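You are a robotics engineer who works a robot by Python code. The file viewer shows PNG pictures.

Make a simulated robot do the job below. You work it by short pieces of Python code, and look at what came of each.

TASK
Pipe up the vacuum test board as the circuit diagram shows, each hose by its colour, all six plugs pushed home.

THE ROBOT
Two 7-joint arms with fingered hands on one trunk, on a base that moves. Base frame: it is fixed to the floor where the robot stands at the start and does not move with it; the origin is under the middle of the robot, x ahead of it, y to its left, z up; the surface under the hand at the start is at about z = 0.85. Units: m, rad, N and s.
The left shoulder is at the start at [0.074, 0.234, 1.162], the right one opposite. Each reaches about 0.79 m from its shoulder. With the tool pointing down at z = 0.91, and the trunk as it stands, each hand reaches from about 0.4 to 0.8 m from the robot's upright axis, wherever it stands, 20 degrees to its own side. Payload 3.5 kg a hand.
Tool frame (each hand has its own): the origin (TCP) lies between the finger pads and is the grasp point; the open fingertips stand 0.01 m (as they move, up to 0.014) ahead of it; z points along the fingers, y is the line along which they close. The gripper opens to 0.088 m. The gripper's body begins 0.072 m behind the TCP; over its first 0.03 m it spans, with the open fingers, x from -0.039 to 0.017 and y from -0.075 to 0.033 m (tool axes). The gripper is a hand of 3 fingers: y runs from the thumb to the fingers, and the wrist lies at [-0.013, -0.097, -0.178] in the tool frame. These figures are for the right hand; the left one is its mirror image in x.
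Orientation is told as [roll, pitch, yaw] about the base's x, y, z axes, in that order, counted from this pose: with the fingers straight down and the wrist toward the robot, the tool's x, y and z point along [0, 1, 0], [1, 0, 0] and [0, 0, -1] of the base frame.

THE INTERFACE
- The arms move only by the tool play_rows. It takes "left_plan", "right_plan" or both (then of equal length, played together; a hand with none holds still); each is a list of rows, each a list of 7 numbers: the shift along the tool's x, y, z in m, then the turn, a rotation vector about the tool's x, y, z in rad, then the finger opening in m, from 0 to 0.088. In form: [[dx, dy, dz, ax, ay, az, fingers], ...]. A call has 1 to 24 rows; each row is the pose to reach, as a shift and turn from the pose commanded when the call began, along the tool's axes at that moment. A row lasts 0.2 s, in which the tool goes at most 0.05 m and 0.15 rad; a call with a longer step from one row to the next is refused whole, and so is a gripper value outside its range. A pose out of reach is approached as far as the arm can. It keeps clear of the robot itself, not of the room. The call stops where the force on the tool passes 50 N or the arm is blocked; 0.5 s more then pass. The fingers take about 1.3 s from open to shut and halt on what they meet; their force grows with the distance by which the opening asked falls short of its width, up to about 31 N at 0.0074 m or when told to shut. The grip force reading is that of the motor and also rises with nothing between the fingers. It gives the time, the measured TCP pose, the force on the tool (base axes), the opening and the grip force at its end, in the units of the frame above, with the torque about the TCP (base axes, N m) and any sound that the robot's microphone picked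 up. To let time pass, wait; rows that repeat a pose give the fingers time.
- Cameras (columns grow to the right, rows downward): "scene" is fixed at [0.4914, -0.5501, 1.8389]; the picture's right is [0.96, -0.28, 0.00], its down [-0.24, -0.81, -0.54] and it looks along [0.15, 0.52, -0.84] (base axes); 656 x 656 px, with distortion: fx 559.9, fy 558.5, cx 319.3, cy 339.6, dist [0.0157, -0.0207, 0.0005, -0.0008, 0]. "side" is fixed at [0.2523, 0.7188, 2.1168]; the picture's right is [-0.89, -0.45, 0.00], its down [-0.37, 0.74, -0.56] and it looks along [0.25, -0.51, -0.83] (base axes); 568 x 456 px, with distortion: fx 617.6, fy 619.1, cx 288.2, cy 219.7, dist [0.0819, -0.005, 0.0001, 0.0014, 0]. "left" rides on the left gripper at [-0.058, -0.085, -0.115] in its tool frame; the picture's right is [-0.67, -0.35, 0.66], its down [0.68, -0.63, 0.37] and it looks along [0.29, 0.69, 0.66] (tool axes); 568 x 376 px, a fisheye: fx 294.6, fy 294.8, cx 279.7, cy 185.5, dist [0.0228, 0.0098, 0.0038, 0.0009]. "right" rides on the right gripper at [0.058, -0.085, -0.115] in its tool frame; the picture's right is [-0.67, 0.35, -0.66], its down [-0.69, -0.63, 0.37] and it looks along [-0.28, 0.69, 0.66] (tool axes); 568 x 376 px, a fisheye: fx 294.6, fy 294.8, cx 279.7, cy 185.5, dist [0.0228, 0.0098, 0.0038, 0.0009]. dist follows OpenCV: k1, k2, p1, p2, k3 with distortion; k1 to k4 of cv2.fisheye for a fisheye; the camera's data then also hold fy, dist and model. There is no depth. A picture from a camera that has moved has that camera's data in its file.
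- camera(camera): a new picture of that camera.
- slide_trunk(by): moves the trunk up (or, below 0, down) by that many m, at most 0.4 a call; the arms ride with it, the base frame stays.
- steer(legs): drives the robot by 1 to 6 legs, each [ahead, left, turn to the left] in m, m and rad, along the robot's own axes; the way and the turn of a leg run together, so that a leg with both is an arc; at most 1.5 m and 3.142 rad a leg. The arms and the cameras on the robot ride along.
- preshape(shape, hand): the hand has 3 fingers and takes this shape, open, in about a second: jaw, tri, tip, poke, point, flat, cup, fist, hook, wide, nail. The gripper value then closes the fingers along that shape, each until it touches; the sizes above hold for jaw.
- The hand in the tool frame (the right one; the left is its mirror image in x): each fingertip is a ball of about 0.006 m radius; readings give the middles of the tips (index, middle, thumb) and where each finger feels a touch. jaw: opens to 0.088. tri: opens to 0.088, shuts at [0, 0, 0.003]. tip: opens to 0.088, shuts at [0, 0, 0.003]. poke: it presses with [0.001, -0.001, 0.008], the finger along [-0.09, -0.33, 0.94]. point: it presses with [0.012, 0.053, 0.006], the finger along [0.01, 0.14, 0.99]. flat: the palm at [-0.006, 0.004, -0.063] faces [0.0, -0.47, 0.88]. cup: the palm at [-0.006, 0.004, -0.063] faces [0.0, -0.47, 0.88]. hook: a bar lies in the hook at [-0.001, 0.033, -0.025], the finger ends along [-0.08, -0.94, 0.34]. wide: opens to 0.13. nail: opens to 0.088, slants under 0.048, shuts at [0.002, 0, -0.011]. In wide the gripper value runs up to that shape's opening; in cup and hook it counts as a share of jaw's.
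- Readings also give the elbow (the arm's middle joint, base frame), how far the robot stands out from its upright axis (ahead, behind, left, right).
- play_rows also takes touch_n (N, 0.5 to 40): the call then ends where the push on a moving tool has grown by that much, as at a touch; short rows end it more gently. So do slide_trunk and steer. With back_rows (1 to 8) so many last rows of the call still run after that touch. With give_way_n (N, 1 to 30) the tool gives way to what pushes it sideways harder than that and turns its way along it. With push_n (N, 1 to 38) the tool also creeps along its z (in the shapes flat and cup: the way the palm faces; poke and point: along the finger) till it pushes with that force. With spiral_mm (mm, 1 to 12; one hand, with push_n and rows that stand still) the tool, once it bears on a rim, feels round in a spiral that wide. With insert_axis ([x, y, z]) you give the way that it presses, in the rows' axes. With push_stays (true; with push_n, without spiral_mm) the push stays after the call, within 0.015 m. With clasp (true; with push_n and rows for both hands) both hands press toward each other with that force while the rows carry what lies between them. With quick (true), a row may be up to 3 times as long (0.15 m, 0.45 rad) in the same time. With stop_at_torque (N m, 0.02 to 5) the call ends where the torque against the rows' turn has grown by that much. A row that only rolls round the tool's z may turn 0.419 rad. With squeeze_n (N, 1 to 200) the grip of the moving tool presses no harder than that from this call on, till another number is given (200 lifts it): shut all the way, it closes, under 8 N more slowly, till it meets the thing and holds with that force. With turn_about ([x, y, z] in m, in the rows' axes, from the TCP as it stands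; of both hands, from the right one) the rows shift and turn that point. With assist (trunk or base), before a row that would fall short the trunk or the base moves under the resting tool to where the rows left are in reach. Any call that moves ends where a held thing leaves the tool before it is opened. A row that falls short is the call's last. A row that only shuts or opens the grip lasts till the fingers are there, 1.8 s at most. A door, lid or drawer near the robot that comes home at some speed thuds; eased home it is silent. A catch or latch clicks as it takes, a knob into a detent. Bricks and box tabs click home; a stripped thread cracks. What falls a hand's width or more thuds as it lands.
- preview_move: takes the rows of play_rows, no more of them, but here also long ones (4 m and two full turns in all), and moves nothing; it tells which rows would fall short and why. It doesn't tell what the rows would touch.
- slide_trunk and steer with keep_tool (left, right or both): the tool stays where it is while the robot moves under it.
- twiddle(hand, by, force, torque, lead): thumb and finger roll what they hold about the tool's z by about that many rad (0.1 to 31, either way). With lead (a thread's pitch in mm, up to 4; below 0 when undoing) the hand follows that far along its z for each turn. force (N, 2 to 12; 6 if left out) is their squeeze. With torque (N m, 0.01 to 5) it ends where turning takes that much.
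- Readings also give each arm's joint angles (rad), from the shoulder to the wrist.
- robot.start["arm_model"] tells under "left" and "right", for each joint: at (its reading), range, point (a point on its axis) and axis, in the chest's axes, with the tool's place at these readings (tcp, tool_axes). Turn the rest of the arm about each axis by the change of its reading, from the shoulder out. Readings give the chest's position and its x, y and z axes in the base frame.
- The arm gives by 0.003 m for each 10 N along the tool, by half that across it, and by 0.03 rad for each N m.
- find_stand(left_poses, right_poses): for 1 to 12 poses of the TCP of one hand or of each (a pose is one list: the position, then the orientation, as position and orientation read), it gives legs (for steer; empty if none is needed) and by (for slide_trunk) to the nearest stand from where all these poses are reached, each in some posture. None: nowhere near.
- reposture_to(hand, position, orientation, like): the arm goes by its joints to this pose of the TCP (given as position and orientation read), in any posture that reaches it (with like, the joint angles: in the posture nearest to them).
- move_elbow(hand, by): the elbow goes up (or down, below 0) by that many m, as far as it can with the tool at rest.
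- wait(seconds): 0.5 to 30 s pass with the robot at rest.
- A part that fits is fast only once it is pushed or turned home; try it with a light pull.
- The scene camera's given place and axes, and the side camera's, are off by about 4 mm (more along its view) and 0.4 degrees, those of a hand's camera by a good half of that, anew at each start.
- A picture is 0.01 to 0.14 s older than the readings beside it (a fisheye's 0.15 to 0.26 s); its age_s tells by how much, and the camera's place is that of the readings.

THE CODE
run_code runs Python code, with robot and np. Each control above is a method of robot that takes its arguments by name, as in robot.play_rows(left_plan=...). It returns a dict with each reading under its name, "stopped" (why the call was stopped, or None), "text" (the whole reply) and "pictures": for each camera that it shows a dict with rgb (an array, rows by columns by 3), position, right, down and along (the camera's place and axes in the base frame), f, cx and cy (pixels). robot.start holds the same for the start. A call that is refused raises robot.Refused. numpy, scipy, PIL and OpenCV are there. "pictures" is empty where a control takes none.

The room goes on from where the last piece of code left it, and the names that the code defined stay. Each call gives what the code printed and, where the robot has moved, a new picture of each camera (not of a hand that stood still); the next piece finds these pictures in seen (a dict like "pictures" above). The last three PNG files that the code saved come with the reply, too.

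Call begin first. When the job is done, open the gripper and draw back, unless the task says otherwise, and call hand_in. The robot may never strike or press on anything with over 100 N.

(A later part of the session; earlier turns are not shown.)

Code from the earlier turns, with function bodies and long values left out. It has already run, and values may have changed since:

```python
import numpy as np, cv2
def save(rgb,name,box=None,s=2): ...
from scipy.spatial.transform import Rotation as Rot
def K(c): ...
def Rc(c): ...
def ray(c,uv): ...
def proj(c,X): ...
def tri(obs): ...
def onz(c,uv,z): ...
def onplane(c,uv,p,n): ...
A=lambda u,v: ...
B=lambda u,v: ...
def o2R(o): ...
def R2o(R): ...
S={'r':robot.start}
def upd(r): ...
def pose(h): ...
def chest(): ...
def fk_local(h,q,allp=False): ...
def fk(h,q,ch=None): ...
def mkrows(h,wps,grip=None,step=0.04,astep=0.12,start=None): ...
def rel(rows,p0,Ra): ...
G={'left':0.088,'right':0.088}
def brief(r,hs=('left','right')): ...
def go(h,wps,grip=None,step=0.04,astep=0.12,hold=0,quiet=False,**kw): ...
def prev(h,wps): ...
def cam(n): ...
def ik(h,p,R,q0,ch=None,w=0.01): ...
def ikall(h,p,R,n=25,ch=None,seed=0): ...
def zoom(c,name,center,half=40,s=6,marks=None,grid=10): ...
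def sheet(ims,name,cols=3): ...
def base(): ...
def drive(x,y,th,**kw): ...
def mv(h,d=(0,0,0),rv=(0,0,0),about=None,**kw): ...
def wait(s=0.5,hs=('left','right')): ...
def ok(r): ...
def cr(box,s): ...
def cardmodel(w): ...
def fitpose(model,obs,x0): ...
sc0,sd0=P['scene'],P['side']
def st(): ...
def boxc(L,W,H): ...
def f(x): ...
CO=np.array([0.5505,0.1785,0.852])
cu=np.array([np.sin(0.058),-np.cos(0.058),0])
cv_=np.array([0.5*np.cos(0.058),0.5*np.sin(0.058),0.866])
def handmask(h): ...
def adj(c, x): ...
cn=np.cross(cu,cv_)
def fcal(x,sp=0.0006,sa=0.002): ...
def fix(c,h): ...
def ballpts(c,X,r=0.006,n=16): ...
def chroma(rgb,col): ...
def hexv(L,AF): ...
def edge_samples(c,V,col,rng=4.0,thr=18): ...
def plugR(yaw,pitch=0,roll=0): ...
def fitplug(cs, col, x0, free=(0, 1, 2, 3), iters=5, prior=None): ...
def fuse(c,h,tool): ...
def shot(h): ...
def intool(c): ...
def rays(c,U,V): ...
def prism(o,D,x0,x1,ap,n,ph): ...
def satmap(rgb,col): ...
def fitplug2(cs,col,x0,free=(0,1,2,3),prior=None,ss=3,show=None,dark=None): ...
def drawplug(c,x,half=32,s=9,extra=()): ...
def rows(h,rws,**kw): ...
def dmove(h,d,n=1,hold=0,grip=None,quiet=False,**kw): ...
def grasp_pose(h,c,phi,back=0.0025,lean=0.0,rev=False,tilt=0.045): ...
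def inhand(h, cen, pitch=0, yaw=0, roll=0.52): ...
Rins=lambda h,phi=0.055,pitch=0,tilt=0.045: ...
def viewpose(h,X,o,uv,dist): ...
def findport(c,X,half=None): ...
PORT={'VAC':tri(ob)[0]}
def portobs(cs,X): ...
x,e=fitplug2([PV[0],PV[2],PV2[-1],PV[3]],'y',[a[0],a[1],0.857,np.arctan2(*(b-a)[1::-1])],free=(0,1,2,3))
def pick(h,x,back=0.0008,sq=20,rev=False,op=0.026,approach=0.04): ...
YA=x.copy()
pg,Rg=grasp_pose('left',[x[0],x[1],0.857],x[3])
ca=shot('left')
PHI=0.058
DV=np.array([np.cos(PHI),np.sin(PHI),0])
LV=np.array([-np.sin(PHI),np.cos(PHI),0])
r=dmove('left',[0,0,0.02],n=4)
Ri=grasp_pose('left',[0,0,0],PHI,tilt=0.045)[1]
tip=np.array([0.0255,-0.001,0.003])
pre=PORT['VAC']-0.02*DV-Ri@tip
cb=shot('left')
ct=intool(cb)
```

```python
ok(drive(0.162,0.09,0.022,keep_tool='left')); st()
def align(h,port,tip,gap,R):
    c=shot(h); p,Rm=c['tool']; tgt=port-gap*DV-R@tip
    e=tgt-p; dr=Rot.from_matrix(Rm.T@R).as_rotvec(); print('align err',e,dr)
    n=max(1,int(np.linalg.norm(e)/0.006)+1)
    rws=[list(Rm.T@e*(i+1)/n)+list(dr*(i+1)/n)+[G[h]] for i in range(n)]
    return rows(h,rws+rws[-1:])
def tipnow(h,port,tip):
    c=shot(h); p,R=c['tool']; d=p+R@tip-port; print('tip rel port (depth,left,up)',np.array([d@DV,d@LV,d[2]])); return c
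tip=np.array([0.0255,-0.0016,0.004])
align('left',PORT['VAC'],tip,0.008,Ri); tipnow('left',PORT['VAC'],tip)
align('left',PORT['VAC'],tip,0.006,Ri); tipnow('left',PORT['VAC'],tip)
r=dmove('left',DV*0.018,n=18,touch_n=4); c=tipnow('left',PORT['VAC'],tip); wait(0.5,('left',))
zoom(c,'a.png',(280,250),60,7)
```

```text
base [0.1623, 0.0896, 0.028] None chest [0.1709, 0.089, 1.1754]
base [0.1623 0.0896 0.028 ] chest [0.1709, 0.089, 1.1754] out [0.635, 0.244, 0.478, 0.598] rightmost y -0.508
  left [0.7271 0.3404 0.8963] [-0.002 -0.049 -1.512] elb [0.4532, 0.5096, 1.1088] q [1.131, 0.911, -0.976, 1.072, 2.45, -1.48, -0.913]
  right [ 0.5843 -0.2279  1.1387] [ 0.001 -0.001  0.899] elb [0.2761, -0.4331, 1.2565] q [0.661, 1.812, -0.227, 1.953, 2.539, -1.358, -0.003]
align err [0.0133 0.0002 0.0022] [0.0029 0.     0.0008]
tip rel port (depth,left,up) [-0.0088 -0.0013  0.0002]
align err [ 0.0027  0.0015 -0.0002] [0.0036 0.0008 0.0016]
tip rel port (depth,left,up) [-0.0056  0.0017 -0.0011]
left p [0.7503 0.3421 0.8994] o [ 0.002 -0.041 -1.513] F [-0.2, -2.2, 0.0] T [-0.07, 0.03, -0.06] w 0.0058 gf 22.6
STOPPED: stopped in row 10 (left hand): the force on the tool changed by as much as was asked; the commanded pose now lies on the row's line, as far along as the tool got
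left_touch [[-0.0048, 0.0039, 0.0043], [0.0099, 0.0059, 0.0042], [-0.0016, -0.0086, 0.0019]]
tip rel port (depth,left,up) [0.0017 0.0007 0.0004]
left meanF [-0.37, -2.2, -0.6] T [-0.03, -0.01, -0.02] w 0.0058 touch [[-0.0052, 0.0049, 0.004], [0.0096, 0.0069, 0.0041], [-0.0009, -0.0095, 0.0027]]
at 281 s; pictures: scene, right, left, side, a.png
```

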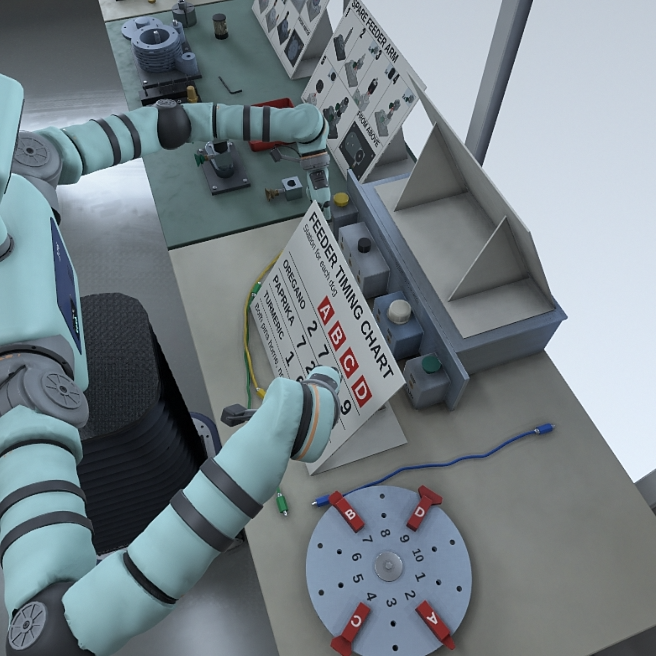

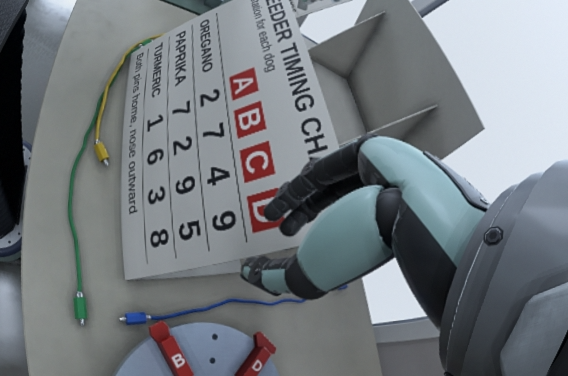

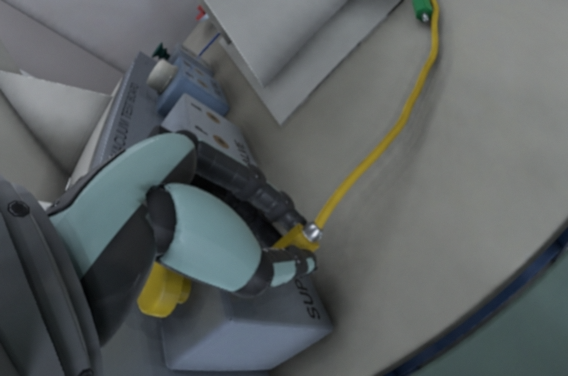

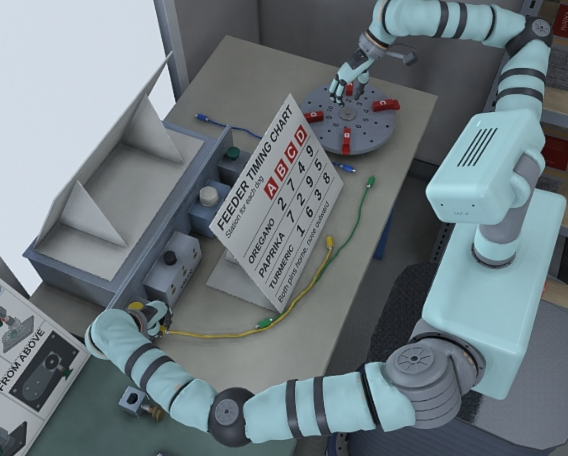

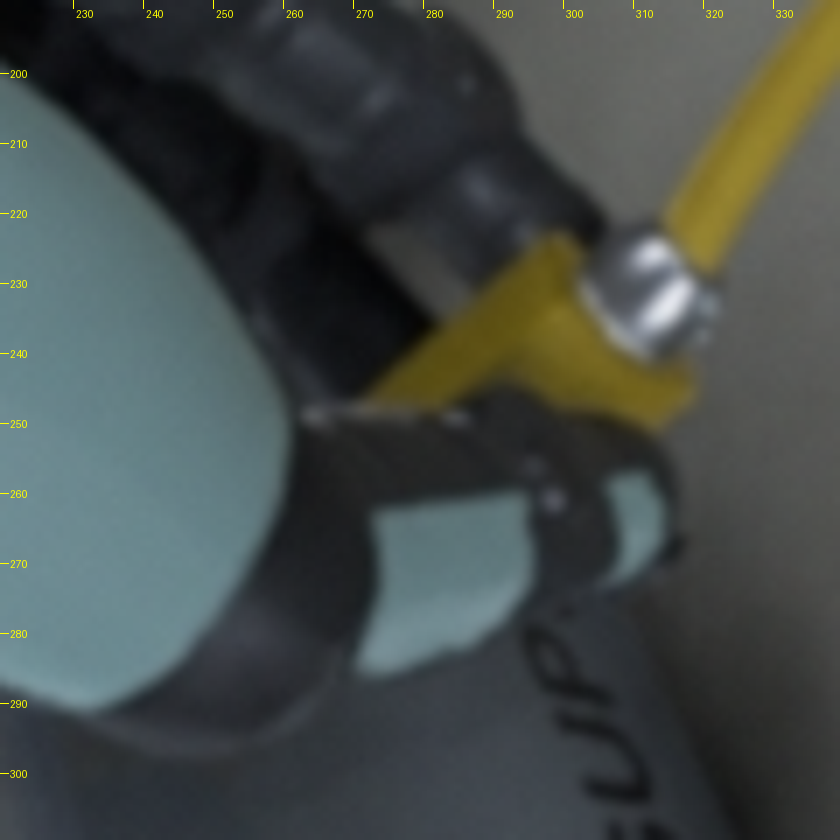

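```python
def meanF(r,h): return np.array(r.get(h+'_mean force',r[h+'_force']),float)
def feed(h,port,tip,steps=6,adv=0.0012,k=0.0004,fmax=16,F=None):
    for i in range(steps):
        if F is None: F=meanF(wait(0.5,()),h)
        Fl=F-DV*(F@DV); d=np.clip(k*Fl,-0.0012,0.0012)+DV*adv
        r=dmove(h,d,n=1,hold=3,quiet=True); F=meanF(r,h); p,R=pose(h); e=p+R@tip-port
        snd={k_:v for k_,v in r.items() if 'sound' in k_ or 'heard' in k_}
        print(i,'tip',np.round(np.array([e@DV,e@LV,e[2]])*1000,1),'F',np.round([F@DV,F@LV,F[2]],1),'w',r[h+'_gripper_width'],'tips x',[t[0] for t in r[h+'_fingertips']],snd,r['stopped'] or '')
        if r['stopped'] or -(F@DV)>fmax or snd: break
    return r
r=feed('left',PORT['VAC'],tip,steps=6)
c=shot('left'); zoom(c,'a.png',(280,250),60,7); print(r['text'][-300:])
```

```text
0 tip [ 1.2  1.3 -0.5] F [-3.4 -2.6 -0.3] w 0.006 tips x [-0.0057, 0.009, -0.0013] {} 
1 tip [ 0.6 -2.4 -0.1] F [-5.4 -0.8 -0.6] w 0.0061 tips x [-0.0057, 0.0083, -0.0013] {} 
2 tip [ 0.8 -2.3 -0.6] F [-5.1 -0.6  0.3] w 0.0058 tips x [-0.0057, 0.0083, -0.0013] {} 
3 tip [ 3.5 -1.4  0.2] F [-7.5 -0.6 -0.1] w 0.0058 tips x [-0.0057, 0.0083, -0.0013] {} 
4 tip [ 4.5 -1.  -0.3] F [-9.5 -0.6  0.4] w 0.0058 tips x [-0.0046, 0.0092, -0.0009] {} 
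5 tip [ 5.4 -1.8 -0.1] F [-11.1  -0.6  -0.3] w 0.0058 tips x [-0.0046, 0.0092, -0.0009] {} 
f: [0.175, -3.491]
trunk travel left (down, up): [-0.252, 0.203]
robot x, y, heading: [0.1622, 0.0896, 0.028]
stands out: [0.661, 0.244, 0.441, 0.598]
chest position: [0.1672, 0.0896, 1.1763]
chest axes: [[0.9936, 0.0236, -0.1104], [-0.0237, 0.9997, 0.0008], [0.1104, 0.0019, 0.9939]]
stops so far: 1
at 287 s; pictures: scene, left, side, a.png
```

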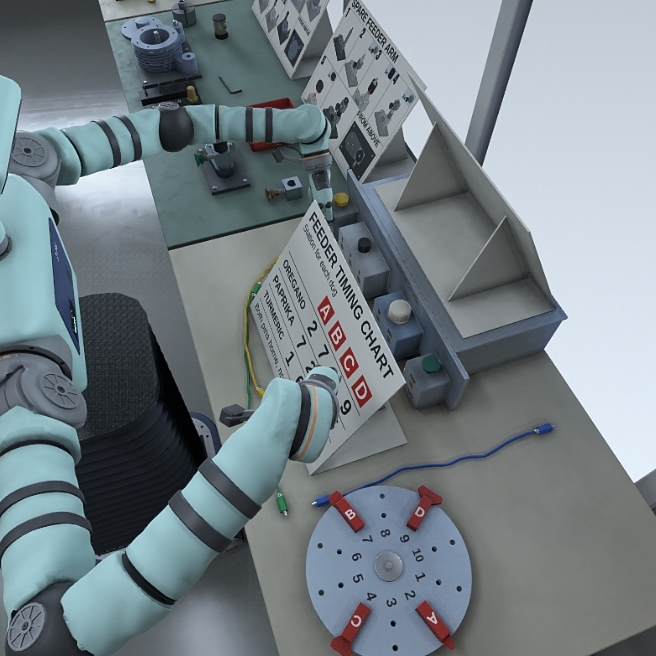

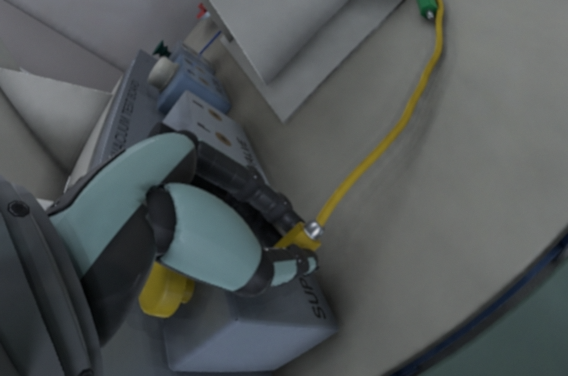

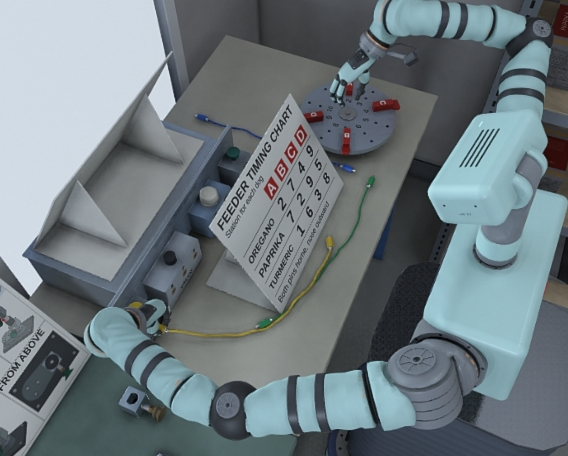

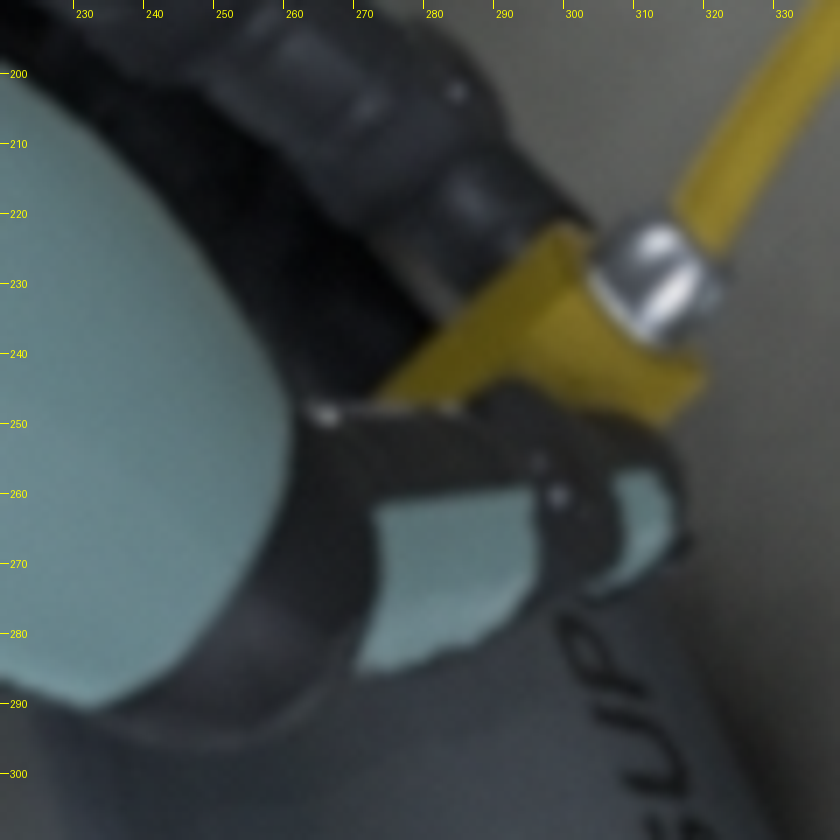

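```python
cprev=c
r=feed('left',PORT['VAC'],tip,steps=6,fmax=17)
c=shot('left'); sheet([zoom(cprev,None,(280,260),60,6),zoom(c,None,(280,260),60,6)],'a.png'); print([k for k in r.keys()])
```

```text
0 tip [ 8.2 -1.9  0.3] F [-9.5  0.4  0.6] w 0.0061 tips x [-0.0046, 0.0091, -0.0009] {'heard': 'snap'} 
['stopped', 'text', 'time', 'left_position', 'left_orientation', 'left_force', 'left_mean force', 'left_torque', 'left_gripper_width', 'left_grip_force', 'left_shape', 'left_fingertips', 'left_touch', 'left_joint angles', 'left_elbow', 'right_position', 'right_orientation', 'right_force', 'right_mean force', 'right_torque', 'right_gripper_width', 'right_grip_force', 'right_shape', 'right_fingertips', 'right_joint angles', 'right_elbow', "left joints allow a turn about the tool's z of", 'trunk travel left (down, up)', 'robot x, y, heading', 'stands out', 'chest position', 'chest axes', 'heard', 'stops so far', 'pictures']
at 288 s; pictures: scene, side, a.png
```

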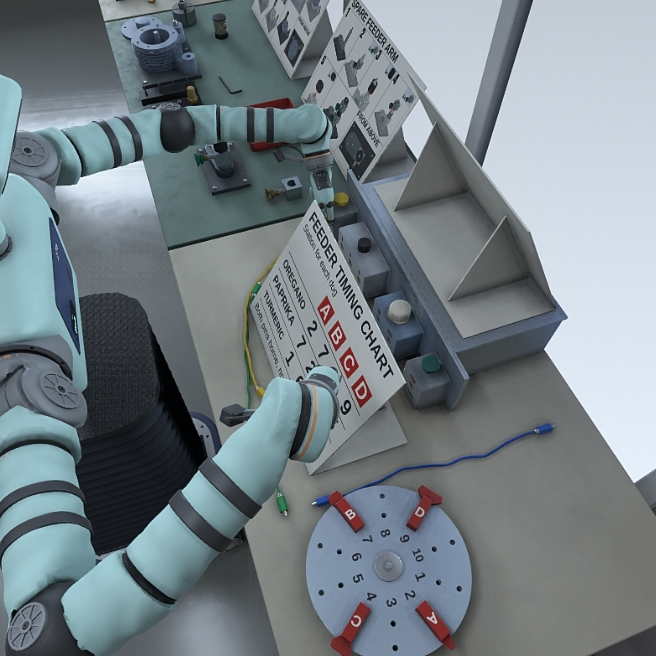

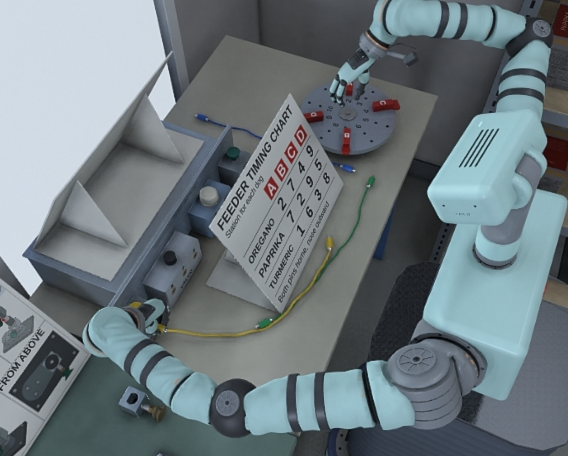

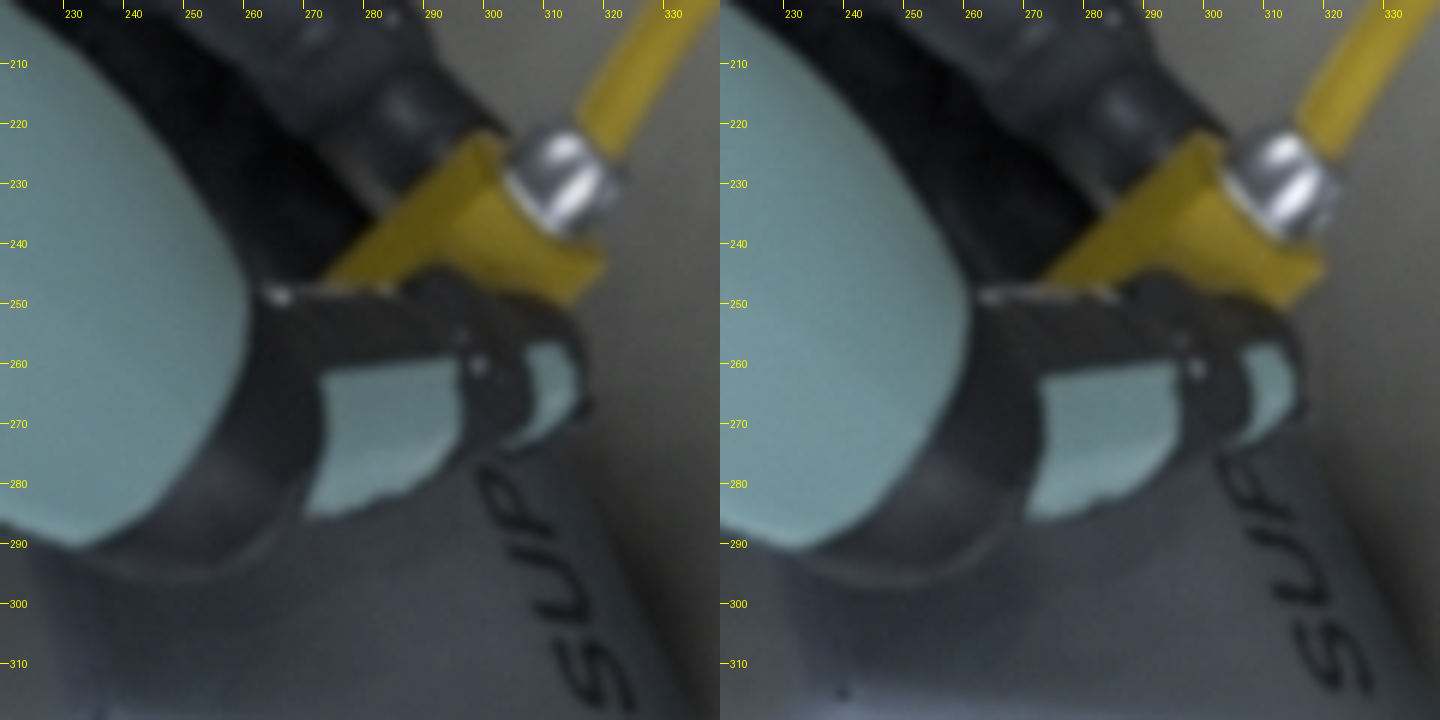

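```python
cprev=c
r=feed('left',PORT['VAC'],tip,steps=5,adv=0.001,fmax=17)
c=shot('left'); sheet([zoom(cprev,None,(280,260),60,6),zoom(c,None,(280,260),60,6)],'a.png'); print(r.get('left_touch'))
```

```text
0 tip [ 8.6 -1.7 -0.5] F [-10.7   0.6   0.2] w 0.0061 tips x [-0.0046, 0.0089, 0.0005] {} 
1 tip [ 9.  -1.6 -0.3] F [-11.2   0.5  -0.5] w 0.0061 tips x [-0.0046, 0.0089, 0.0005] {} 
2 tip [ 9.1 -1.5 -0.2] F [-12.5   0.6   0.3] w 0.0061 tips x [-0.0046, 0.0089, 0.0005] {} 
3 tip [8.4 0.6 0.1] F [-16.5  -0.8  -0.4] w 0.0061 tips x [-0.0046, 0.0089, 0.0005] {} 
4 tip [10.4 -1.1 -0.2] F [-17.4   1.    0.1] w 0.006 tips x [-0.0079, 0.0089, -0.0022] {} 
[[-0.0081, 0.0049, 0.0037], [0.0088, 0.0051, 0.003], [-0.002, -0.0089, 0.0028]]
at 293 s; pictures: scene, side, a.png
```

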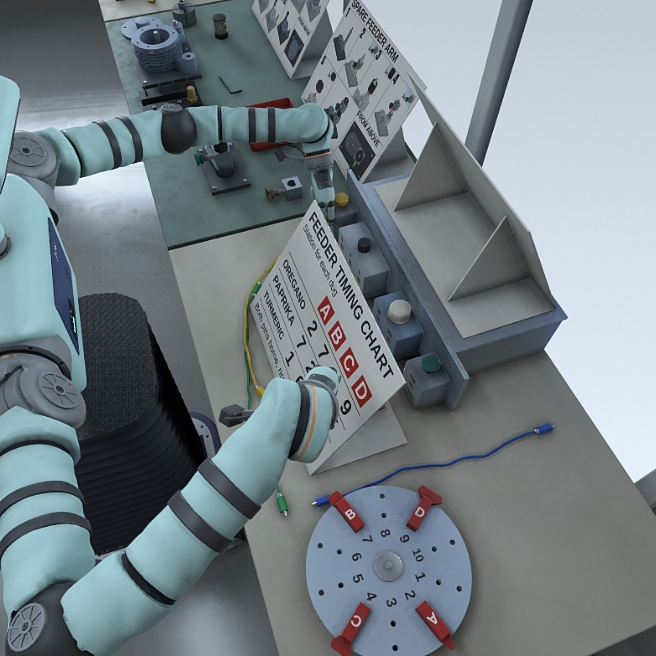

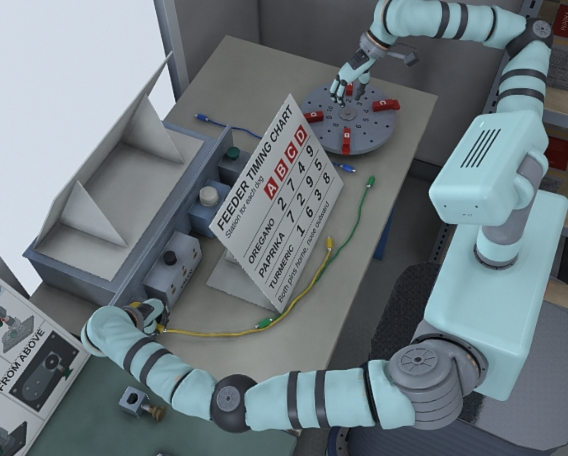

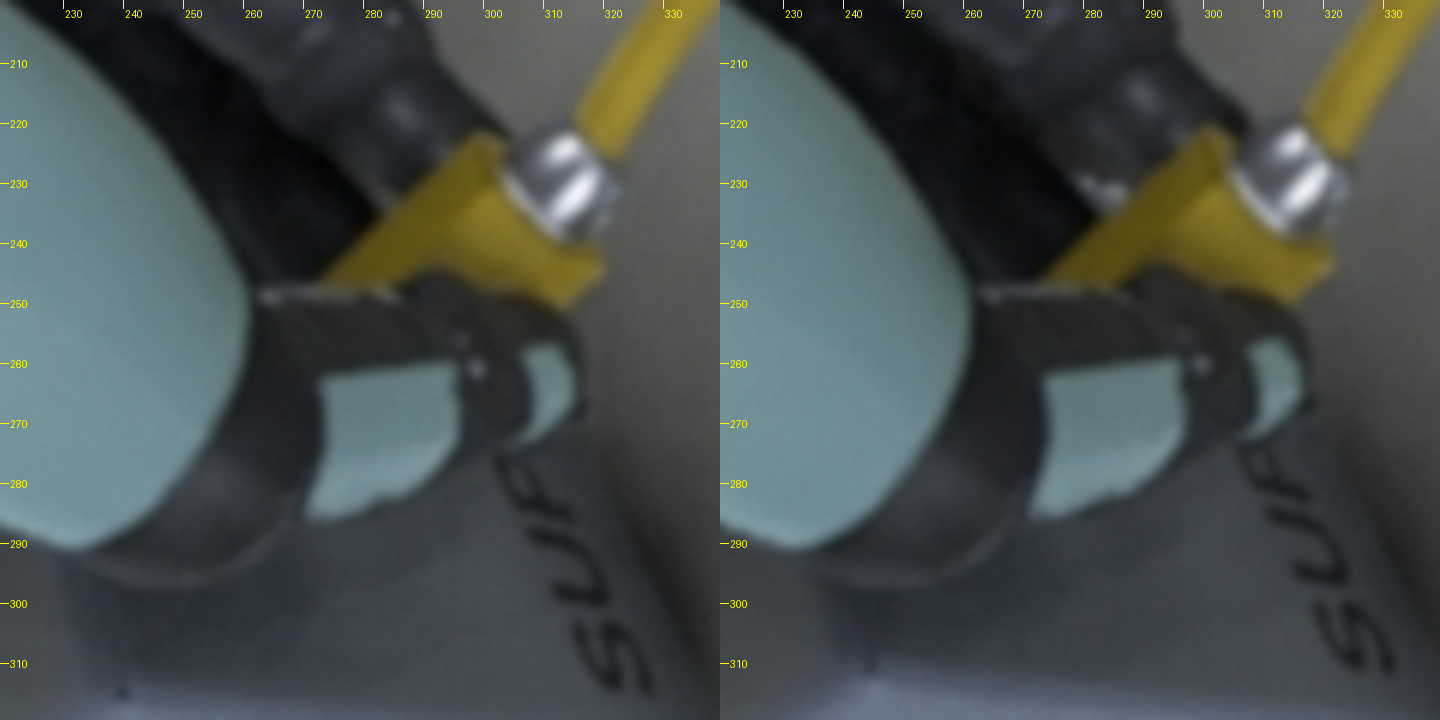

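```python
def relax(h,port,tip,target=0.0,steps=8,k=0.00025):
    F=meanF(wait(0.5,()),h)
    for i in range(steps):
        e=F-DV*target
        if np.linalg.norm(e)<1.2: break
        r=dmove(h,np.clip(k*e,-0.0012,0.0012),n=1,hold=3,quiet=True); F=meanF(r,h); p,R=pose(h); q=p+R@tip-port
        print(i,'tip',np.round(np.array([q@DV,q@LV,q[2]])*1000,1),'F',np.round([F@DV,F@LV,F[2]],1),r.get('heard',''))
    return F
relax('left',PORT['VAC'],tip,target=3.5,steps=10)
relax('left',PORT['VAC'],tip,target=0.0)
r=dmove('left',[0,0,0],grip=0.03,hold=4); print(r.get('heard'))
r=dmove('left',np.array([0,0,0.045])-0.008*DV,n=5)
ok(go('left',([0.775,0.425,0.965],o2R([0,0,-1.3])),step=0.02,hold=1,quiet=True)); c1=shot('left')
ok(go('left',([0.735,0.43,0.94],o2R([0,0,-0.7])),step=0.02,hold=1,quiet=True)); c2=shot('left')
x0=list(PORT['VAC']-0.0135*DV)+[PHI,0,0.3,0.0255,0.0138]
sheet([drawplug(c,np.array(x0),36,9,[proj(c,PORT['VAC'])]) for c in (c1,c2)]+[zoom(c,None,proj(c,x0[:3]),36,9) for c in (c1,c2)],'a.png',2)
```

```text
0 tip [10.4 -0.9 -0.2] F [-14.5   0.2  -0.3] 
1 tip [10.  -1.6 -0.1] F [-13.6   0.9   1.2] 
2 tip [ 9.5 -1.6 -0.1] F [-10.3   1.8   0.4] 
3 tip [ 8.6 -1.3 -0.7] F [-7.1  0.7  0. ] 
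4 tip [ 7.5  0.5 -1.2] F [-4.   0.5 -0.4] 
5 tip [ 7.2  0.5 -1.2] F [-2.4  1.4 -0.7] 
6 tip [ 7.   0.6 -1.6] F [1.4 2.2 0.7] 
7 tip [ 6.7 -0.3  0.5] F [0.9 2.4 0.4] 
8 tip [6.6 0.1 0.7] F [ 1.4  0.9 -0.2] 
9 tip [6.3 0.1 0.7] F [ 4.5  1.  -0.4] 
0 tip [7.2 0.7 1. ] F [ 4.2  0.9 -0.3] 
1 tip [7.  2.1 0.4] F [ 2.3 -0.2 -0.3] 
2 tip [7.1 2.1 0.2] F [ 2.4 -0.4  0.7] 
3 tip [7.4 0.2 0.6] F [-0.4 -1.3 -0.3] 
4 tip [ 7.7 -0.  -0.1] F [-2.6 -2.   0. ] 
5 tip [ 7.7 -0.  -0.1] F [-3.3 -2.1  0. ] 
6 tip [ 7.2  0.1 -0.1] F [-0.7 -0.5 -1.1] 
7 tip [ 7.2  0.1 -0. ] F [-0.5 -0.5 -1.3] 
left p [0.7546 0.3402 0.8974] o [ 0.001 -0.041 -1.512] F [-0.6, 0.4, -0.4] T [0.01, 0.0, 0.0] w 0.0264 gf 0.1
None
left p [0.7474 0.3405 0.9438] o [ 0.003 -0.041 -1.512] F [0.9, -0.4, 1.0] T [-0.01, 0.0, 0.02] w 0.0264 gf 0.1
at 318 s; pictures: scene, left, side, a.png
```

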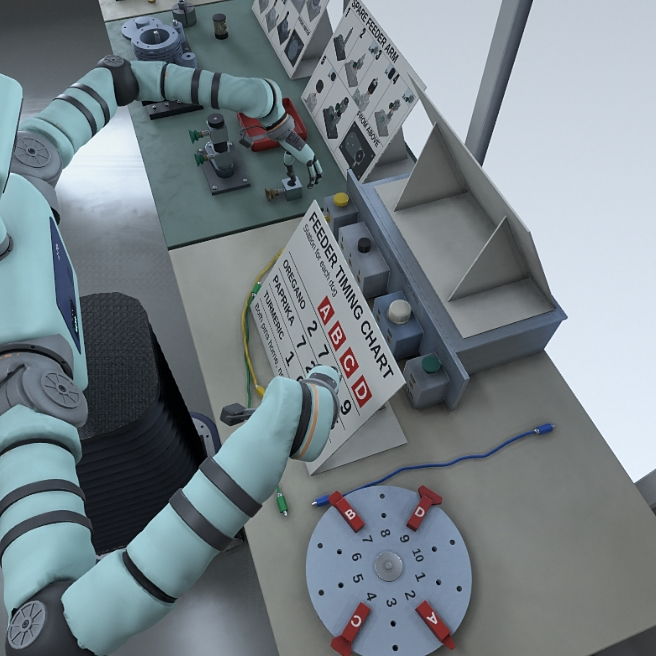

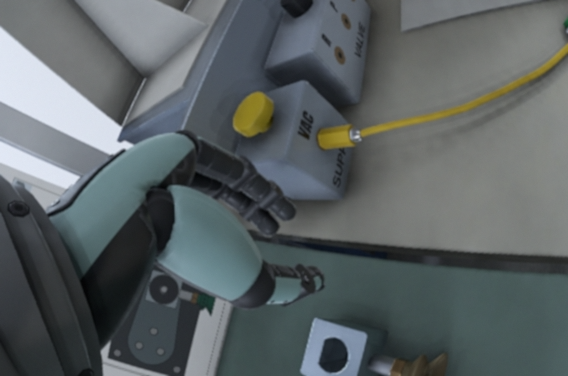

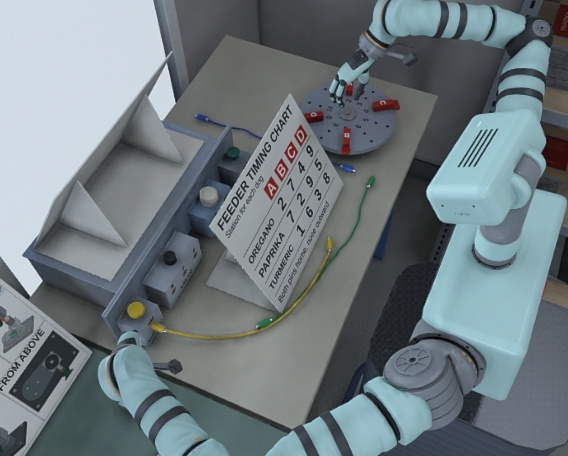

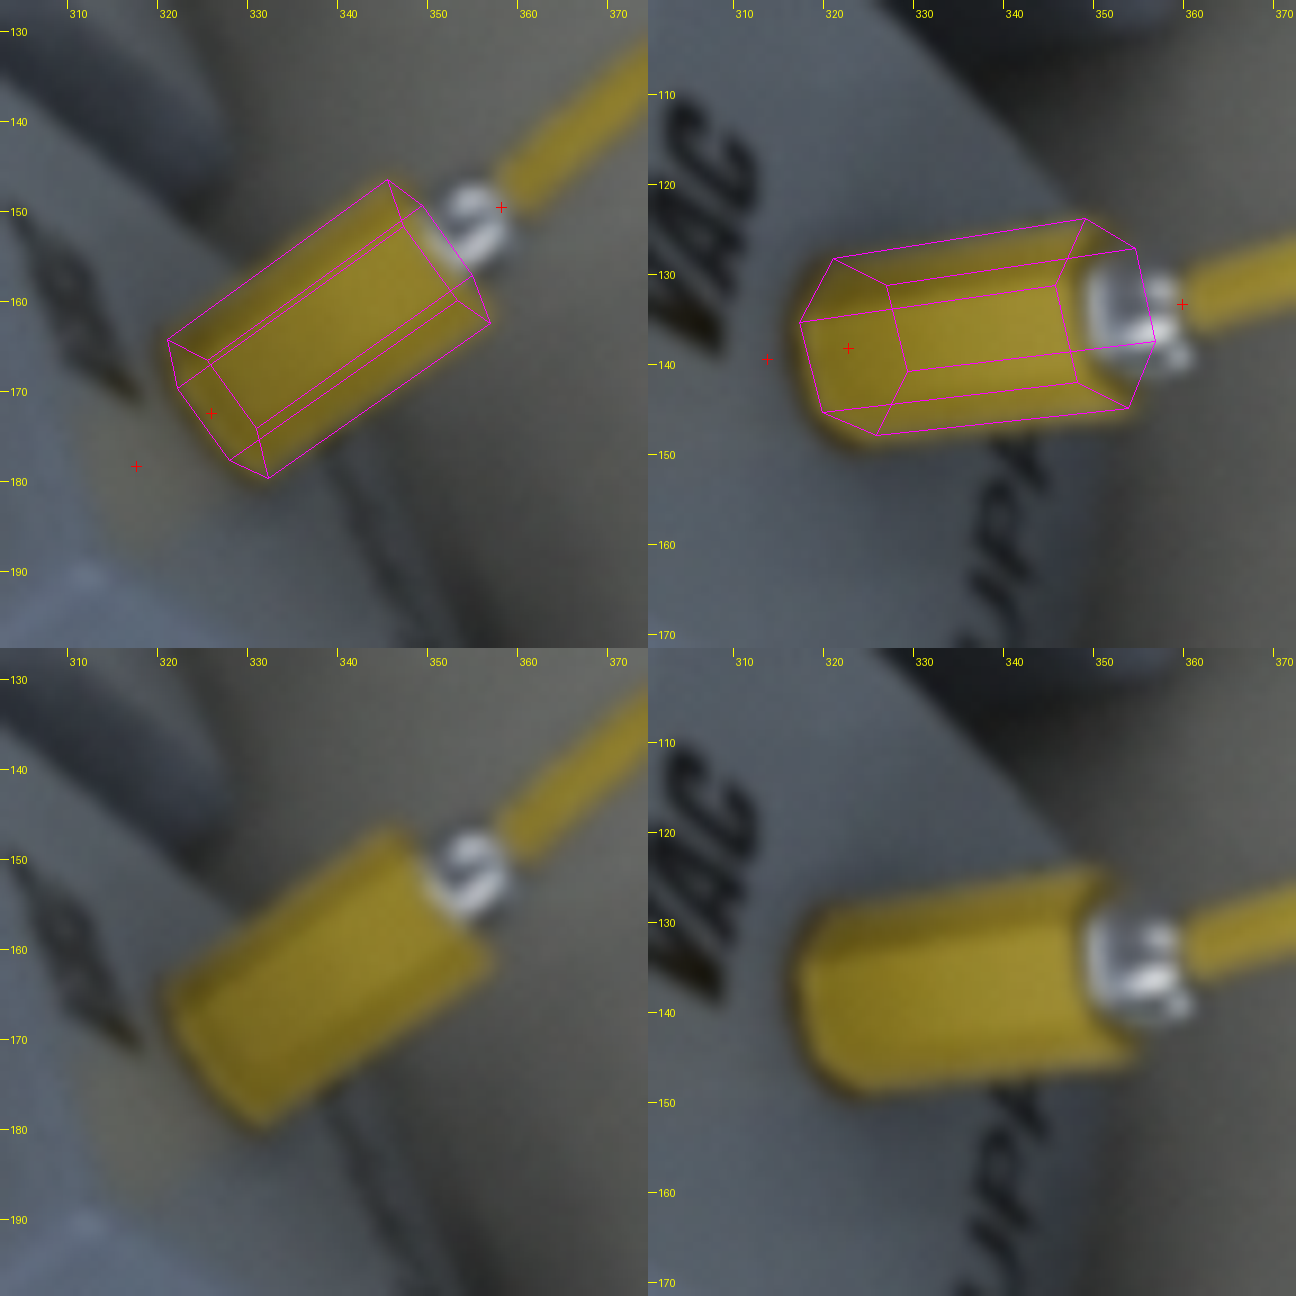

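```python
M4=cardmodel(0.40)
o0=[(sc0,'TL',A(342,308)),(sd0,'TL',B(545,538)),(sc0,'TR',A(541,710)),(sd0,'TR',B(754,191)),(sc0,'BR',A(333,912)),(sd0,'BR',B(894,427)),(sc0,'BL',A(197,541)),(sd0,'BL',B(729,764)),(sc0,'FR',A(543,842)),(sd0,'FL',B(535,688))]
tc0,Rc0,e=fitpose(M4,o0,[0.56,-0.02,0.85,0,0,0.055]); print(tc0,Rot.from_matrix(Rc0).as_euler('xyz'),e)
# front face plane from the calibration
pl0=0.0042; top=CO+0.2*cu+0.298*cv_+pl0*cn; print('cn',cn,'top face',top)
ok(go('right',([0.52,-0.36,1.12],o2R([0,0,0.9])),step=0.03,quiet=True))
zc=-cv_; Rch=o2R([0,0.42,0.058]); pch=top-0.0015*cn+0.035*zc; print(pch)
ok(go('left',[([0.70,0.40,1.10],o2R([0,0,-0.6])),([0.62,0.25,1.2],o2R([0,0.2,-0.1]))],step=0.03,grip=0.06,quiet=True)); st()
prev('left',[([0.66,0.05,1.19],Rch),(pch-0.075*zc,Rch),(pch,Rch)])
```

```text
[ 0.5569 -0.0213  0.8504] [0.0045 0.0101 0.0624] 1.6549721325720435
cn [-0.8645 -0.0502  0.5   ] top face [ 0.7072 -0.0127  1.1122]
[ 0.691  -0.0137  1.0811]
base [0.1622 0.0896 0.028 ] chest [0.1699, 0.0904, 1.1727] out [0.526, 0.244, 0.479, 0.599] rightmost y -0.509
  left [0.6228 0.2506 1.2028] [ 0.002  0.2   -0.102] elb [0.4149, 0.5092, 1.3365] q [2.058, 1.22, -1.34, 1.868, 2.293, -1.791, 1.555]
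  right [ 0.5196 -0.361   1.1204] [ 0.001 -0.003  0.899] elb [0.1802, -0.4177, 1.2948] q [1.452, 2.21, -1.346, 1.862, 2.868, -1.386, -0.604]
left hand would fall short: row 2 (row 2: the arm is stretched; short by 0.021 m and 0.0 rad; another posture of the arm reaches the last pose; with assist the robot looks for a place from which the rows are in reach)
left fingertips at the last pose, as now bent (base frame): [[0.72, -0.018, 1.061], [0.719, -0.004, 1.061], [0.654, -0.017, 1.09]]
at 323 s; pictures: scene, right, left, side
```

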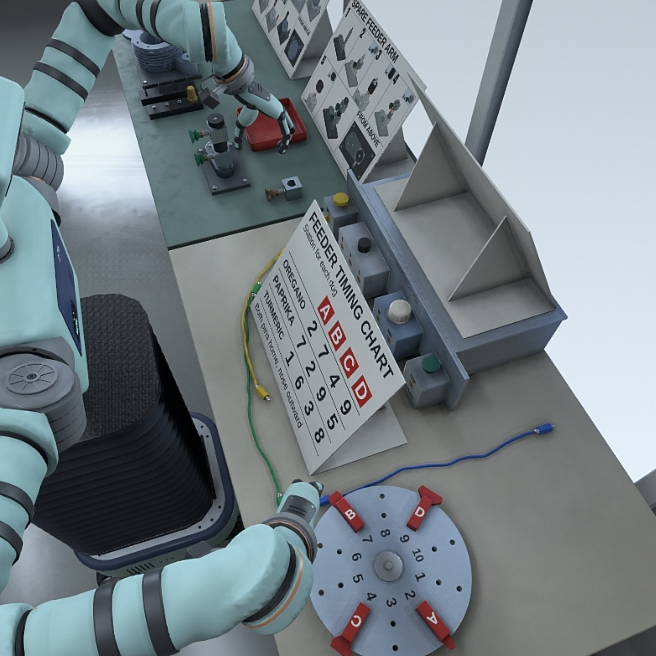

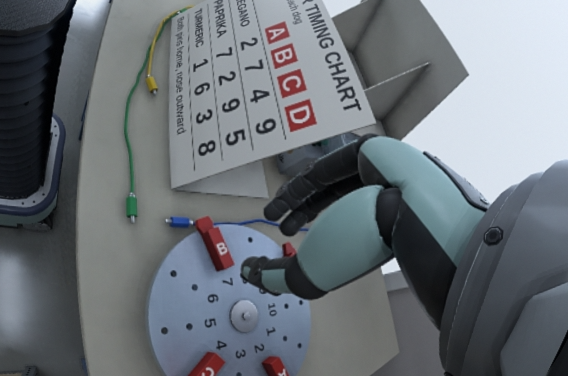

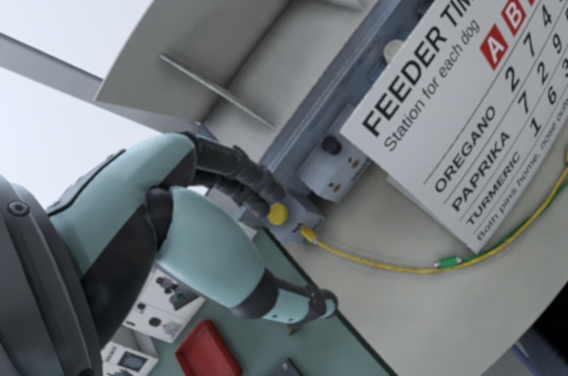

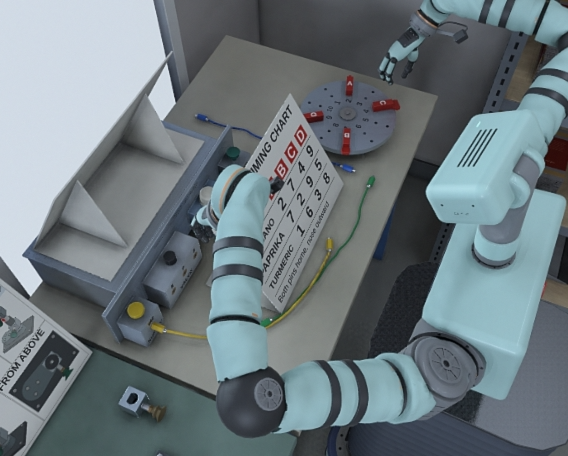

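```python
ok(drive(0.168,0.07,0.005)); st()
wp=[([0.66,0.05,1.18],o2R([0,0.2,0.058])),(pch+[0.016,0,0.06],o2R([0,0.25,0.058]))]
r=prev('left',wp+[(pch,Rch)])
assert 'every row' in r['text']
ok(go('left',wp,step=0.025))
r=go('left',(pch,Rch),step=0.008,astep=0.04,touch_n=3); st()
Lc=shot('left')
```

```text
base [0.1712, 0.0715, 0.003] None chest [0.1765, 0.0672, 1.1725]
base [0.1712 0.0715 0.003 ] chest [0.1765, 0.0672, 1.1725] out [0.527, 0.246, 0.476, 0.602] rightmost y -0.53
  left [0.6312 0.2185 1.2011] [ 0.006  0.2   -0.126] elb [0.4279, 0.4854, 1.3396] q [2.058, 1.22, -1.34, 1.866, 2.293, -1.791, 1.553]
  right [ 0.5162 -0.3887  1.1187] [ 0.003 -0.001  0.878] elb [0.1723, -0.4398, 1.2948] q [1.452, 2.21, -1.346, 1.861, 2.869, -1.386, -0.606]
every row is in reach
left fingertips at the last pose, as now bent (base frame): [[0.722, -0.014, 1.065], [0.721, 0.0, 1.065], [0.656, -0.013, 1.094]]
left p [ 0.7044 -0.0114  1.1415] o [-0.005  0.251  0.057] F [-0.7, 0.3, -0.9] T [-0.02, 0.04, -0.03] w 0.0598 gf 0.0
left p [ 0.6921 -0.0145  1.0829] o [-0.004  0.417  0.058] F [0.2, -0.9, 0.1] T [0.01, 0.01, -0.03] w 0.0598 gf 0.0
base [0.1712 0.0716 0.003 ] chest [0.1762, 0.0688, 1.1729] out [0.591, 0.246, 0.3, 0.6] rightmost y -0.528
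  left [ 0.6921 -0.0145  1.0829] [-0.004  0.417  0.058] elb [0.5152, 0.2404, 1.2782] q [2.002, 0.316, -1.471, 1.021, 2.272, -1.763, 1.716]
  right [ 0.5152 -0.3877  1.1211] [ 0.001 -0.001  0.878] elb [0.1746, -0.4387, 1.2934] q [1.452, 2.211, -1.342, 1.868, 2.868, -1.384, -0.602]
at 330 s; pictures: scene, right, left, side
```

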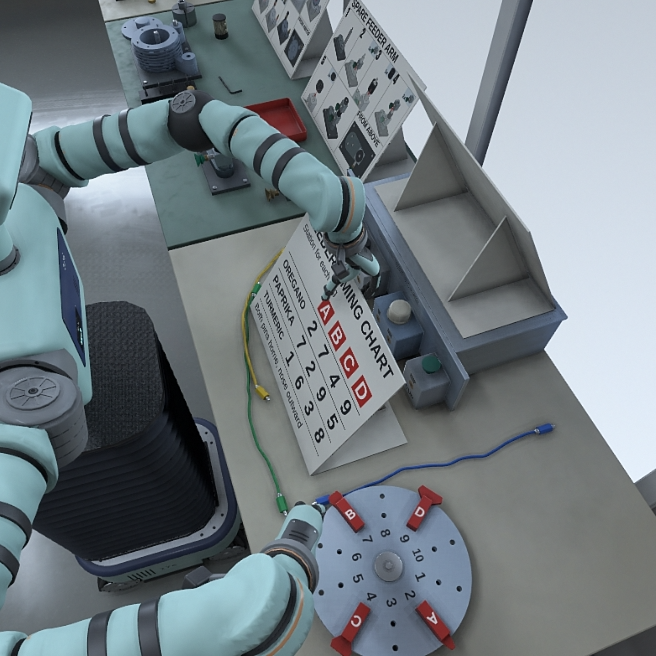

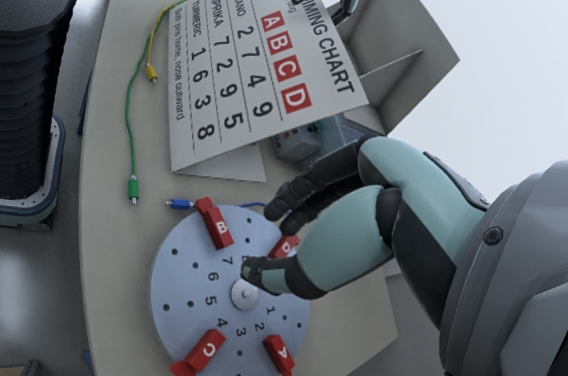

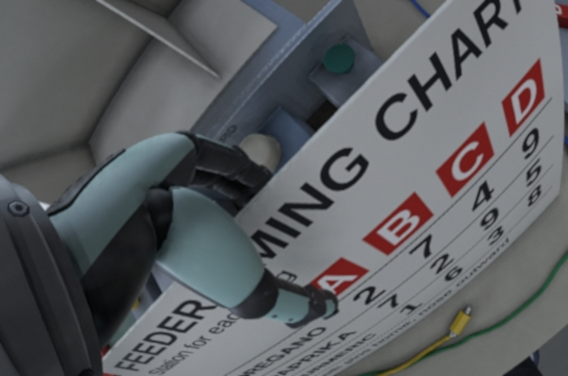

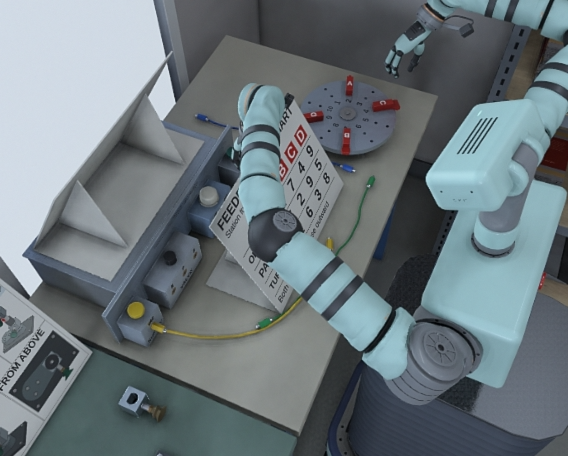

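```python
dmove('left',[0,0,0],grip=0.02,hold=3,quiet=True)
r=dmove('left',[0,0,0],grip=0.0,hold=6,squeeze_n=200); print(r['left_fingertips'])
CHG=pose('left'); Lg=shot('left')
edge=np.array([0.560,-0.021,0.85])
r=mv('left',[0,0,0.001],-LV*0.24,about=edge,step=0.006,astep=0.03,touch_n=10); wait(0.5,('left',))
ok(r)
r=ok(dmove('left',[0,0,0.03],n=6)); wait(1,('left',)); print(S['r']['left_fingertips'])
```

```text
left p [ 0.6937 -0.0137  1.0804] o [-0.004  0.415  0.056] F [0.4, 0.1, 0.6] T [0.05, -0.02, -0.05] w 0.0001 gf 31.0
left_touch [[-0.0049, -0.0001, 0.0017], [0.0089, 0.0003, 0.0034], [0.0, -0.003, 0.0014]]
[[-0.0053, 0.0033, 0.0015], [0.0096, 0.003, 0.0029], [0.0007, -0.0059, 0.003]]
left p [ 0.6343 -0.0163  1.1082] o [0.001 0.184 0.054] F [-0.3, -0.4, -1.6] T [0.01, -0.04, 0.0] w 0.0001 gf 30.7
left_touch [[-0.0054, 0.0001, 0.0018], [0.0096, 0.0007, 0.0029], [0.0002, -0.0032, 0.0022]]
left meanF [0.5, -0.14, -2.36] T [-0.01, -0.02, -0.03] w 0.0001 touch [[-0.0049, -0.0001, 0.0021], [0.0097, 0.0007, 0.003], [0.0, -0.003, 0.0024]]
left p [ 0.6333 -0.0162  1.1378] o [0.    0.186 0.054] F [-0.2, 0.8, -2.6] T [-0.02, -0.01, 0.0] w 0.0001 gf 30.6
left_touch [[-0.005, 0.0012, 0.0023], [0.0089, -0.0014, 0.0031], [0.0001, -0.0023, 0.0019]]
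left meanF [0.03, -0.02, -2.55] T [-0.03, -0.02, 0.01] w 0.0001 touch [[-0.0043, 0.0009, 0.0015], [0.0088, -0.0005, 0.0032], [-0.0003, -0.0031, 0.002]]
[[-0.0055, 0.0034, 0.0037], [0.0096, 0.003, 0.0029], [-0.0017, -0.0054, 0.0018]]
at 341 s; pictures: scene, left, side
```

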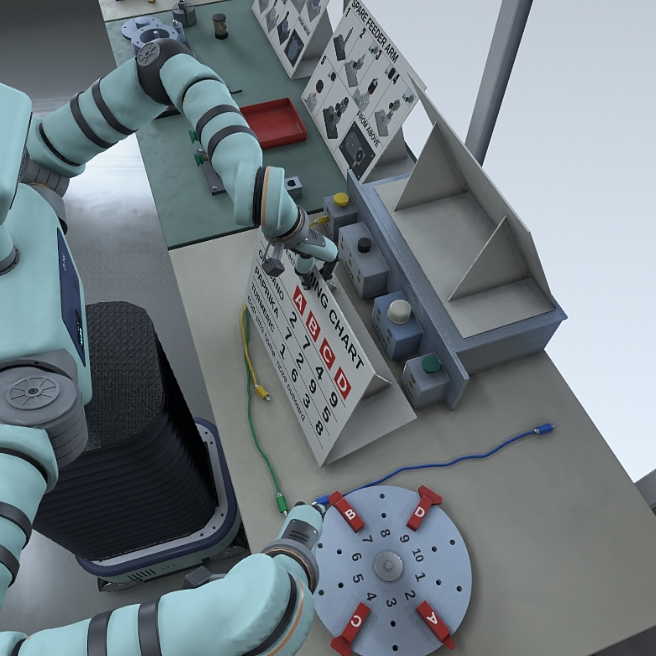

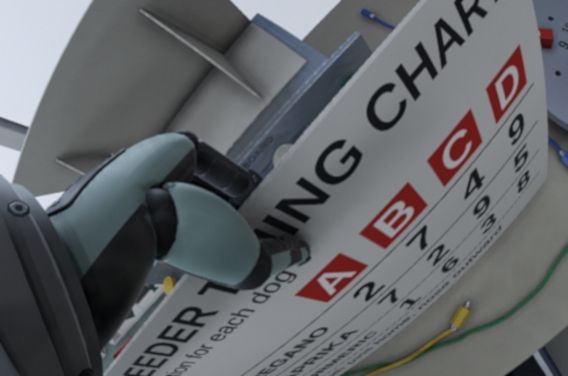

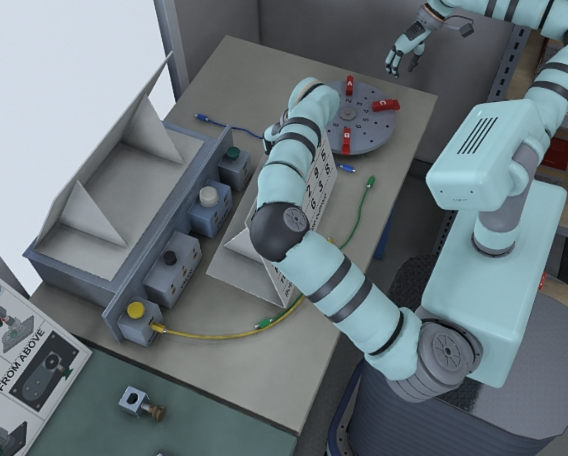

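```python
Rhang=o2R([0,0.17,0.055])
ok(go('left',[([0.625,0.0,1.22],Rhang),([0.61,0.15,1.32],Rhang)],step=0.02)); st()
r=prev('left',[([0.60,0.35,1.35],Rhang),([0.58,0.56,1.35],Rhang)])
```

```text
left p [0.6104 0.1496 1.321 ] o [0.004 0.164 0.053] F [-0.4, 0.9, -2.1] T [-0.03, 0.0, -0.01] w 0.0001 gf 31.1
left_touch [[-0.005, 0.0006, 0.0019], [0.0088, -0.0007, 0.0033], [0.0002, -0.0028, 0.0021]]
base [0.1712 0.0716 0.003 ] chest [0.1758, 0.0699, 1.1731] out [0.486, 0.246, 0.393, 0.599] rightmost y -0.527
  left [0.6104 0.1496 1.321 ] [0.004 0.164 0.053] elb [0.4144, 0.3988, 1.4185] q [2.436, 0.969, -1.459, 1.532, 2.595, -2.053, 1.836]
  right [ 0.5154 -0.3863  1.1209] [ 0.001 -0.001  0.878] elb [0.1721, -0.4389, 1.2943] q [1.452, 2.21, -1.346, 1.862, 2.869, -1.386, -0.606]
every row is in reach
left fingertips at the last pose, as now bent (base frame): [[0.578, 0.555, 1.345], [0.577, 0.569, 1.345], [0.569, 0.559, 1.347]]
at 344 s; pictures: scene, left, side
```

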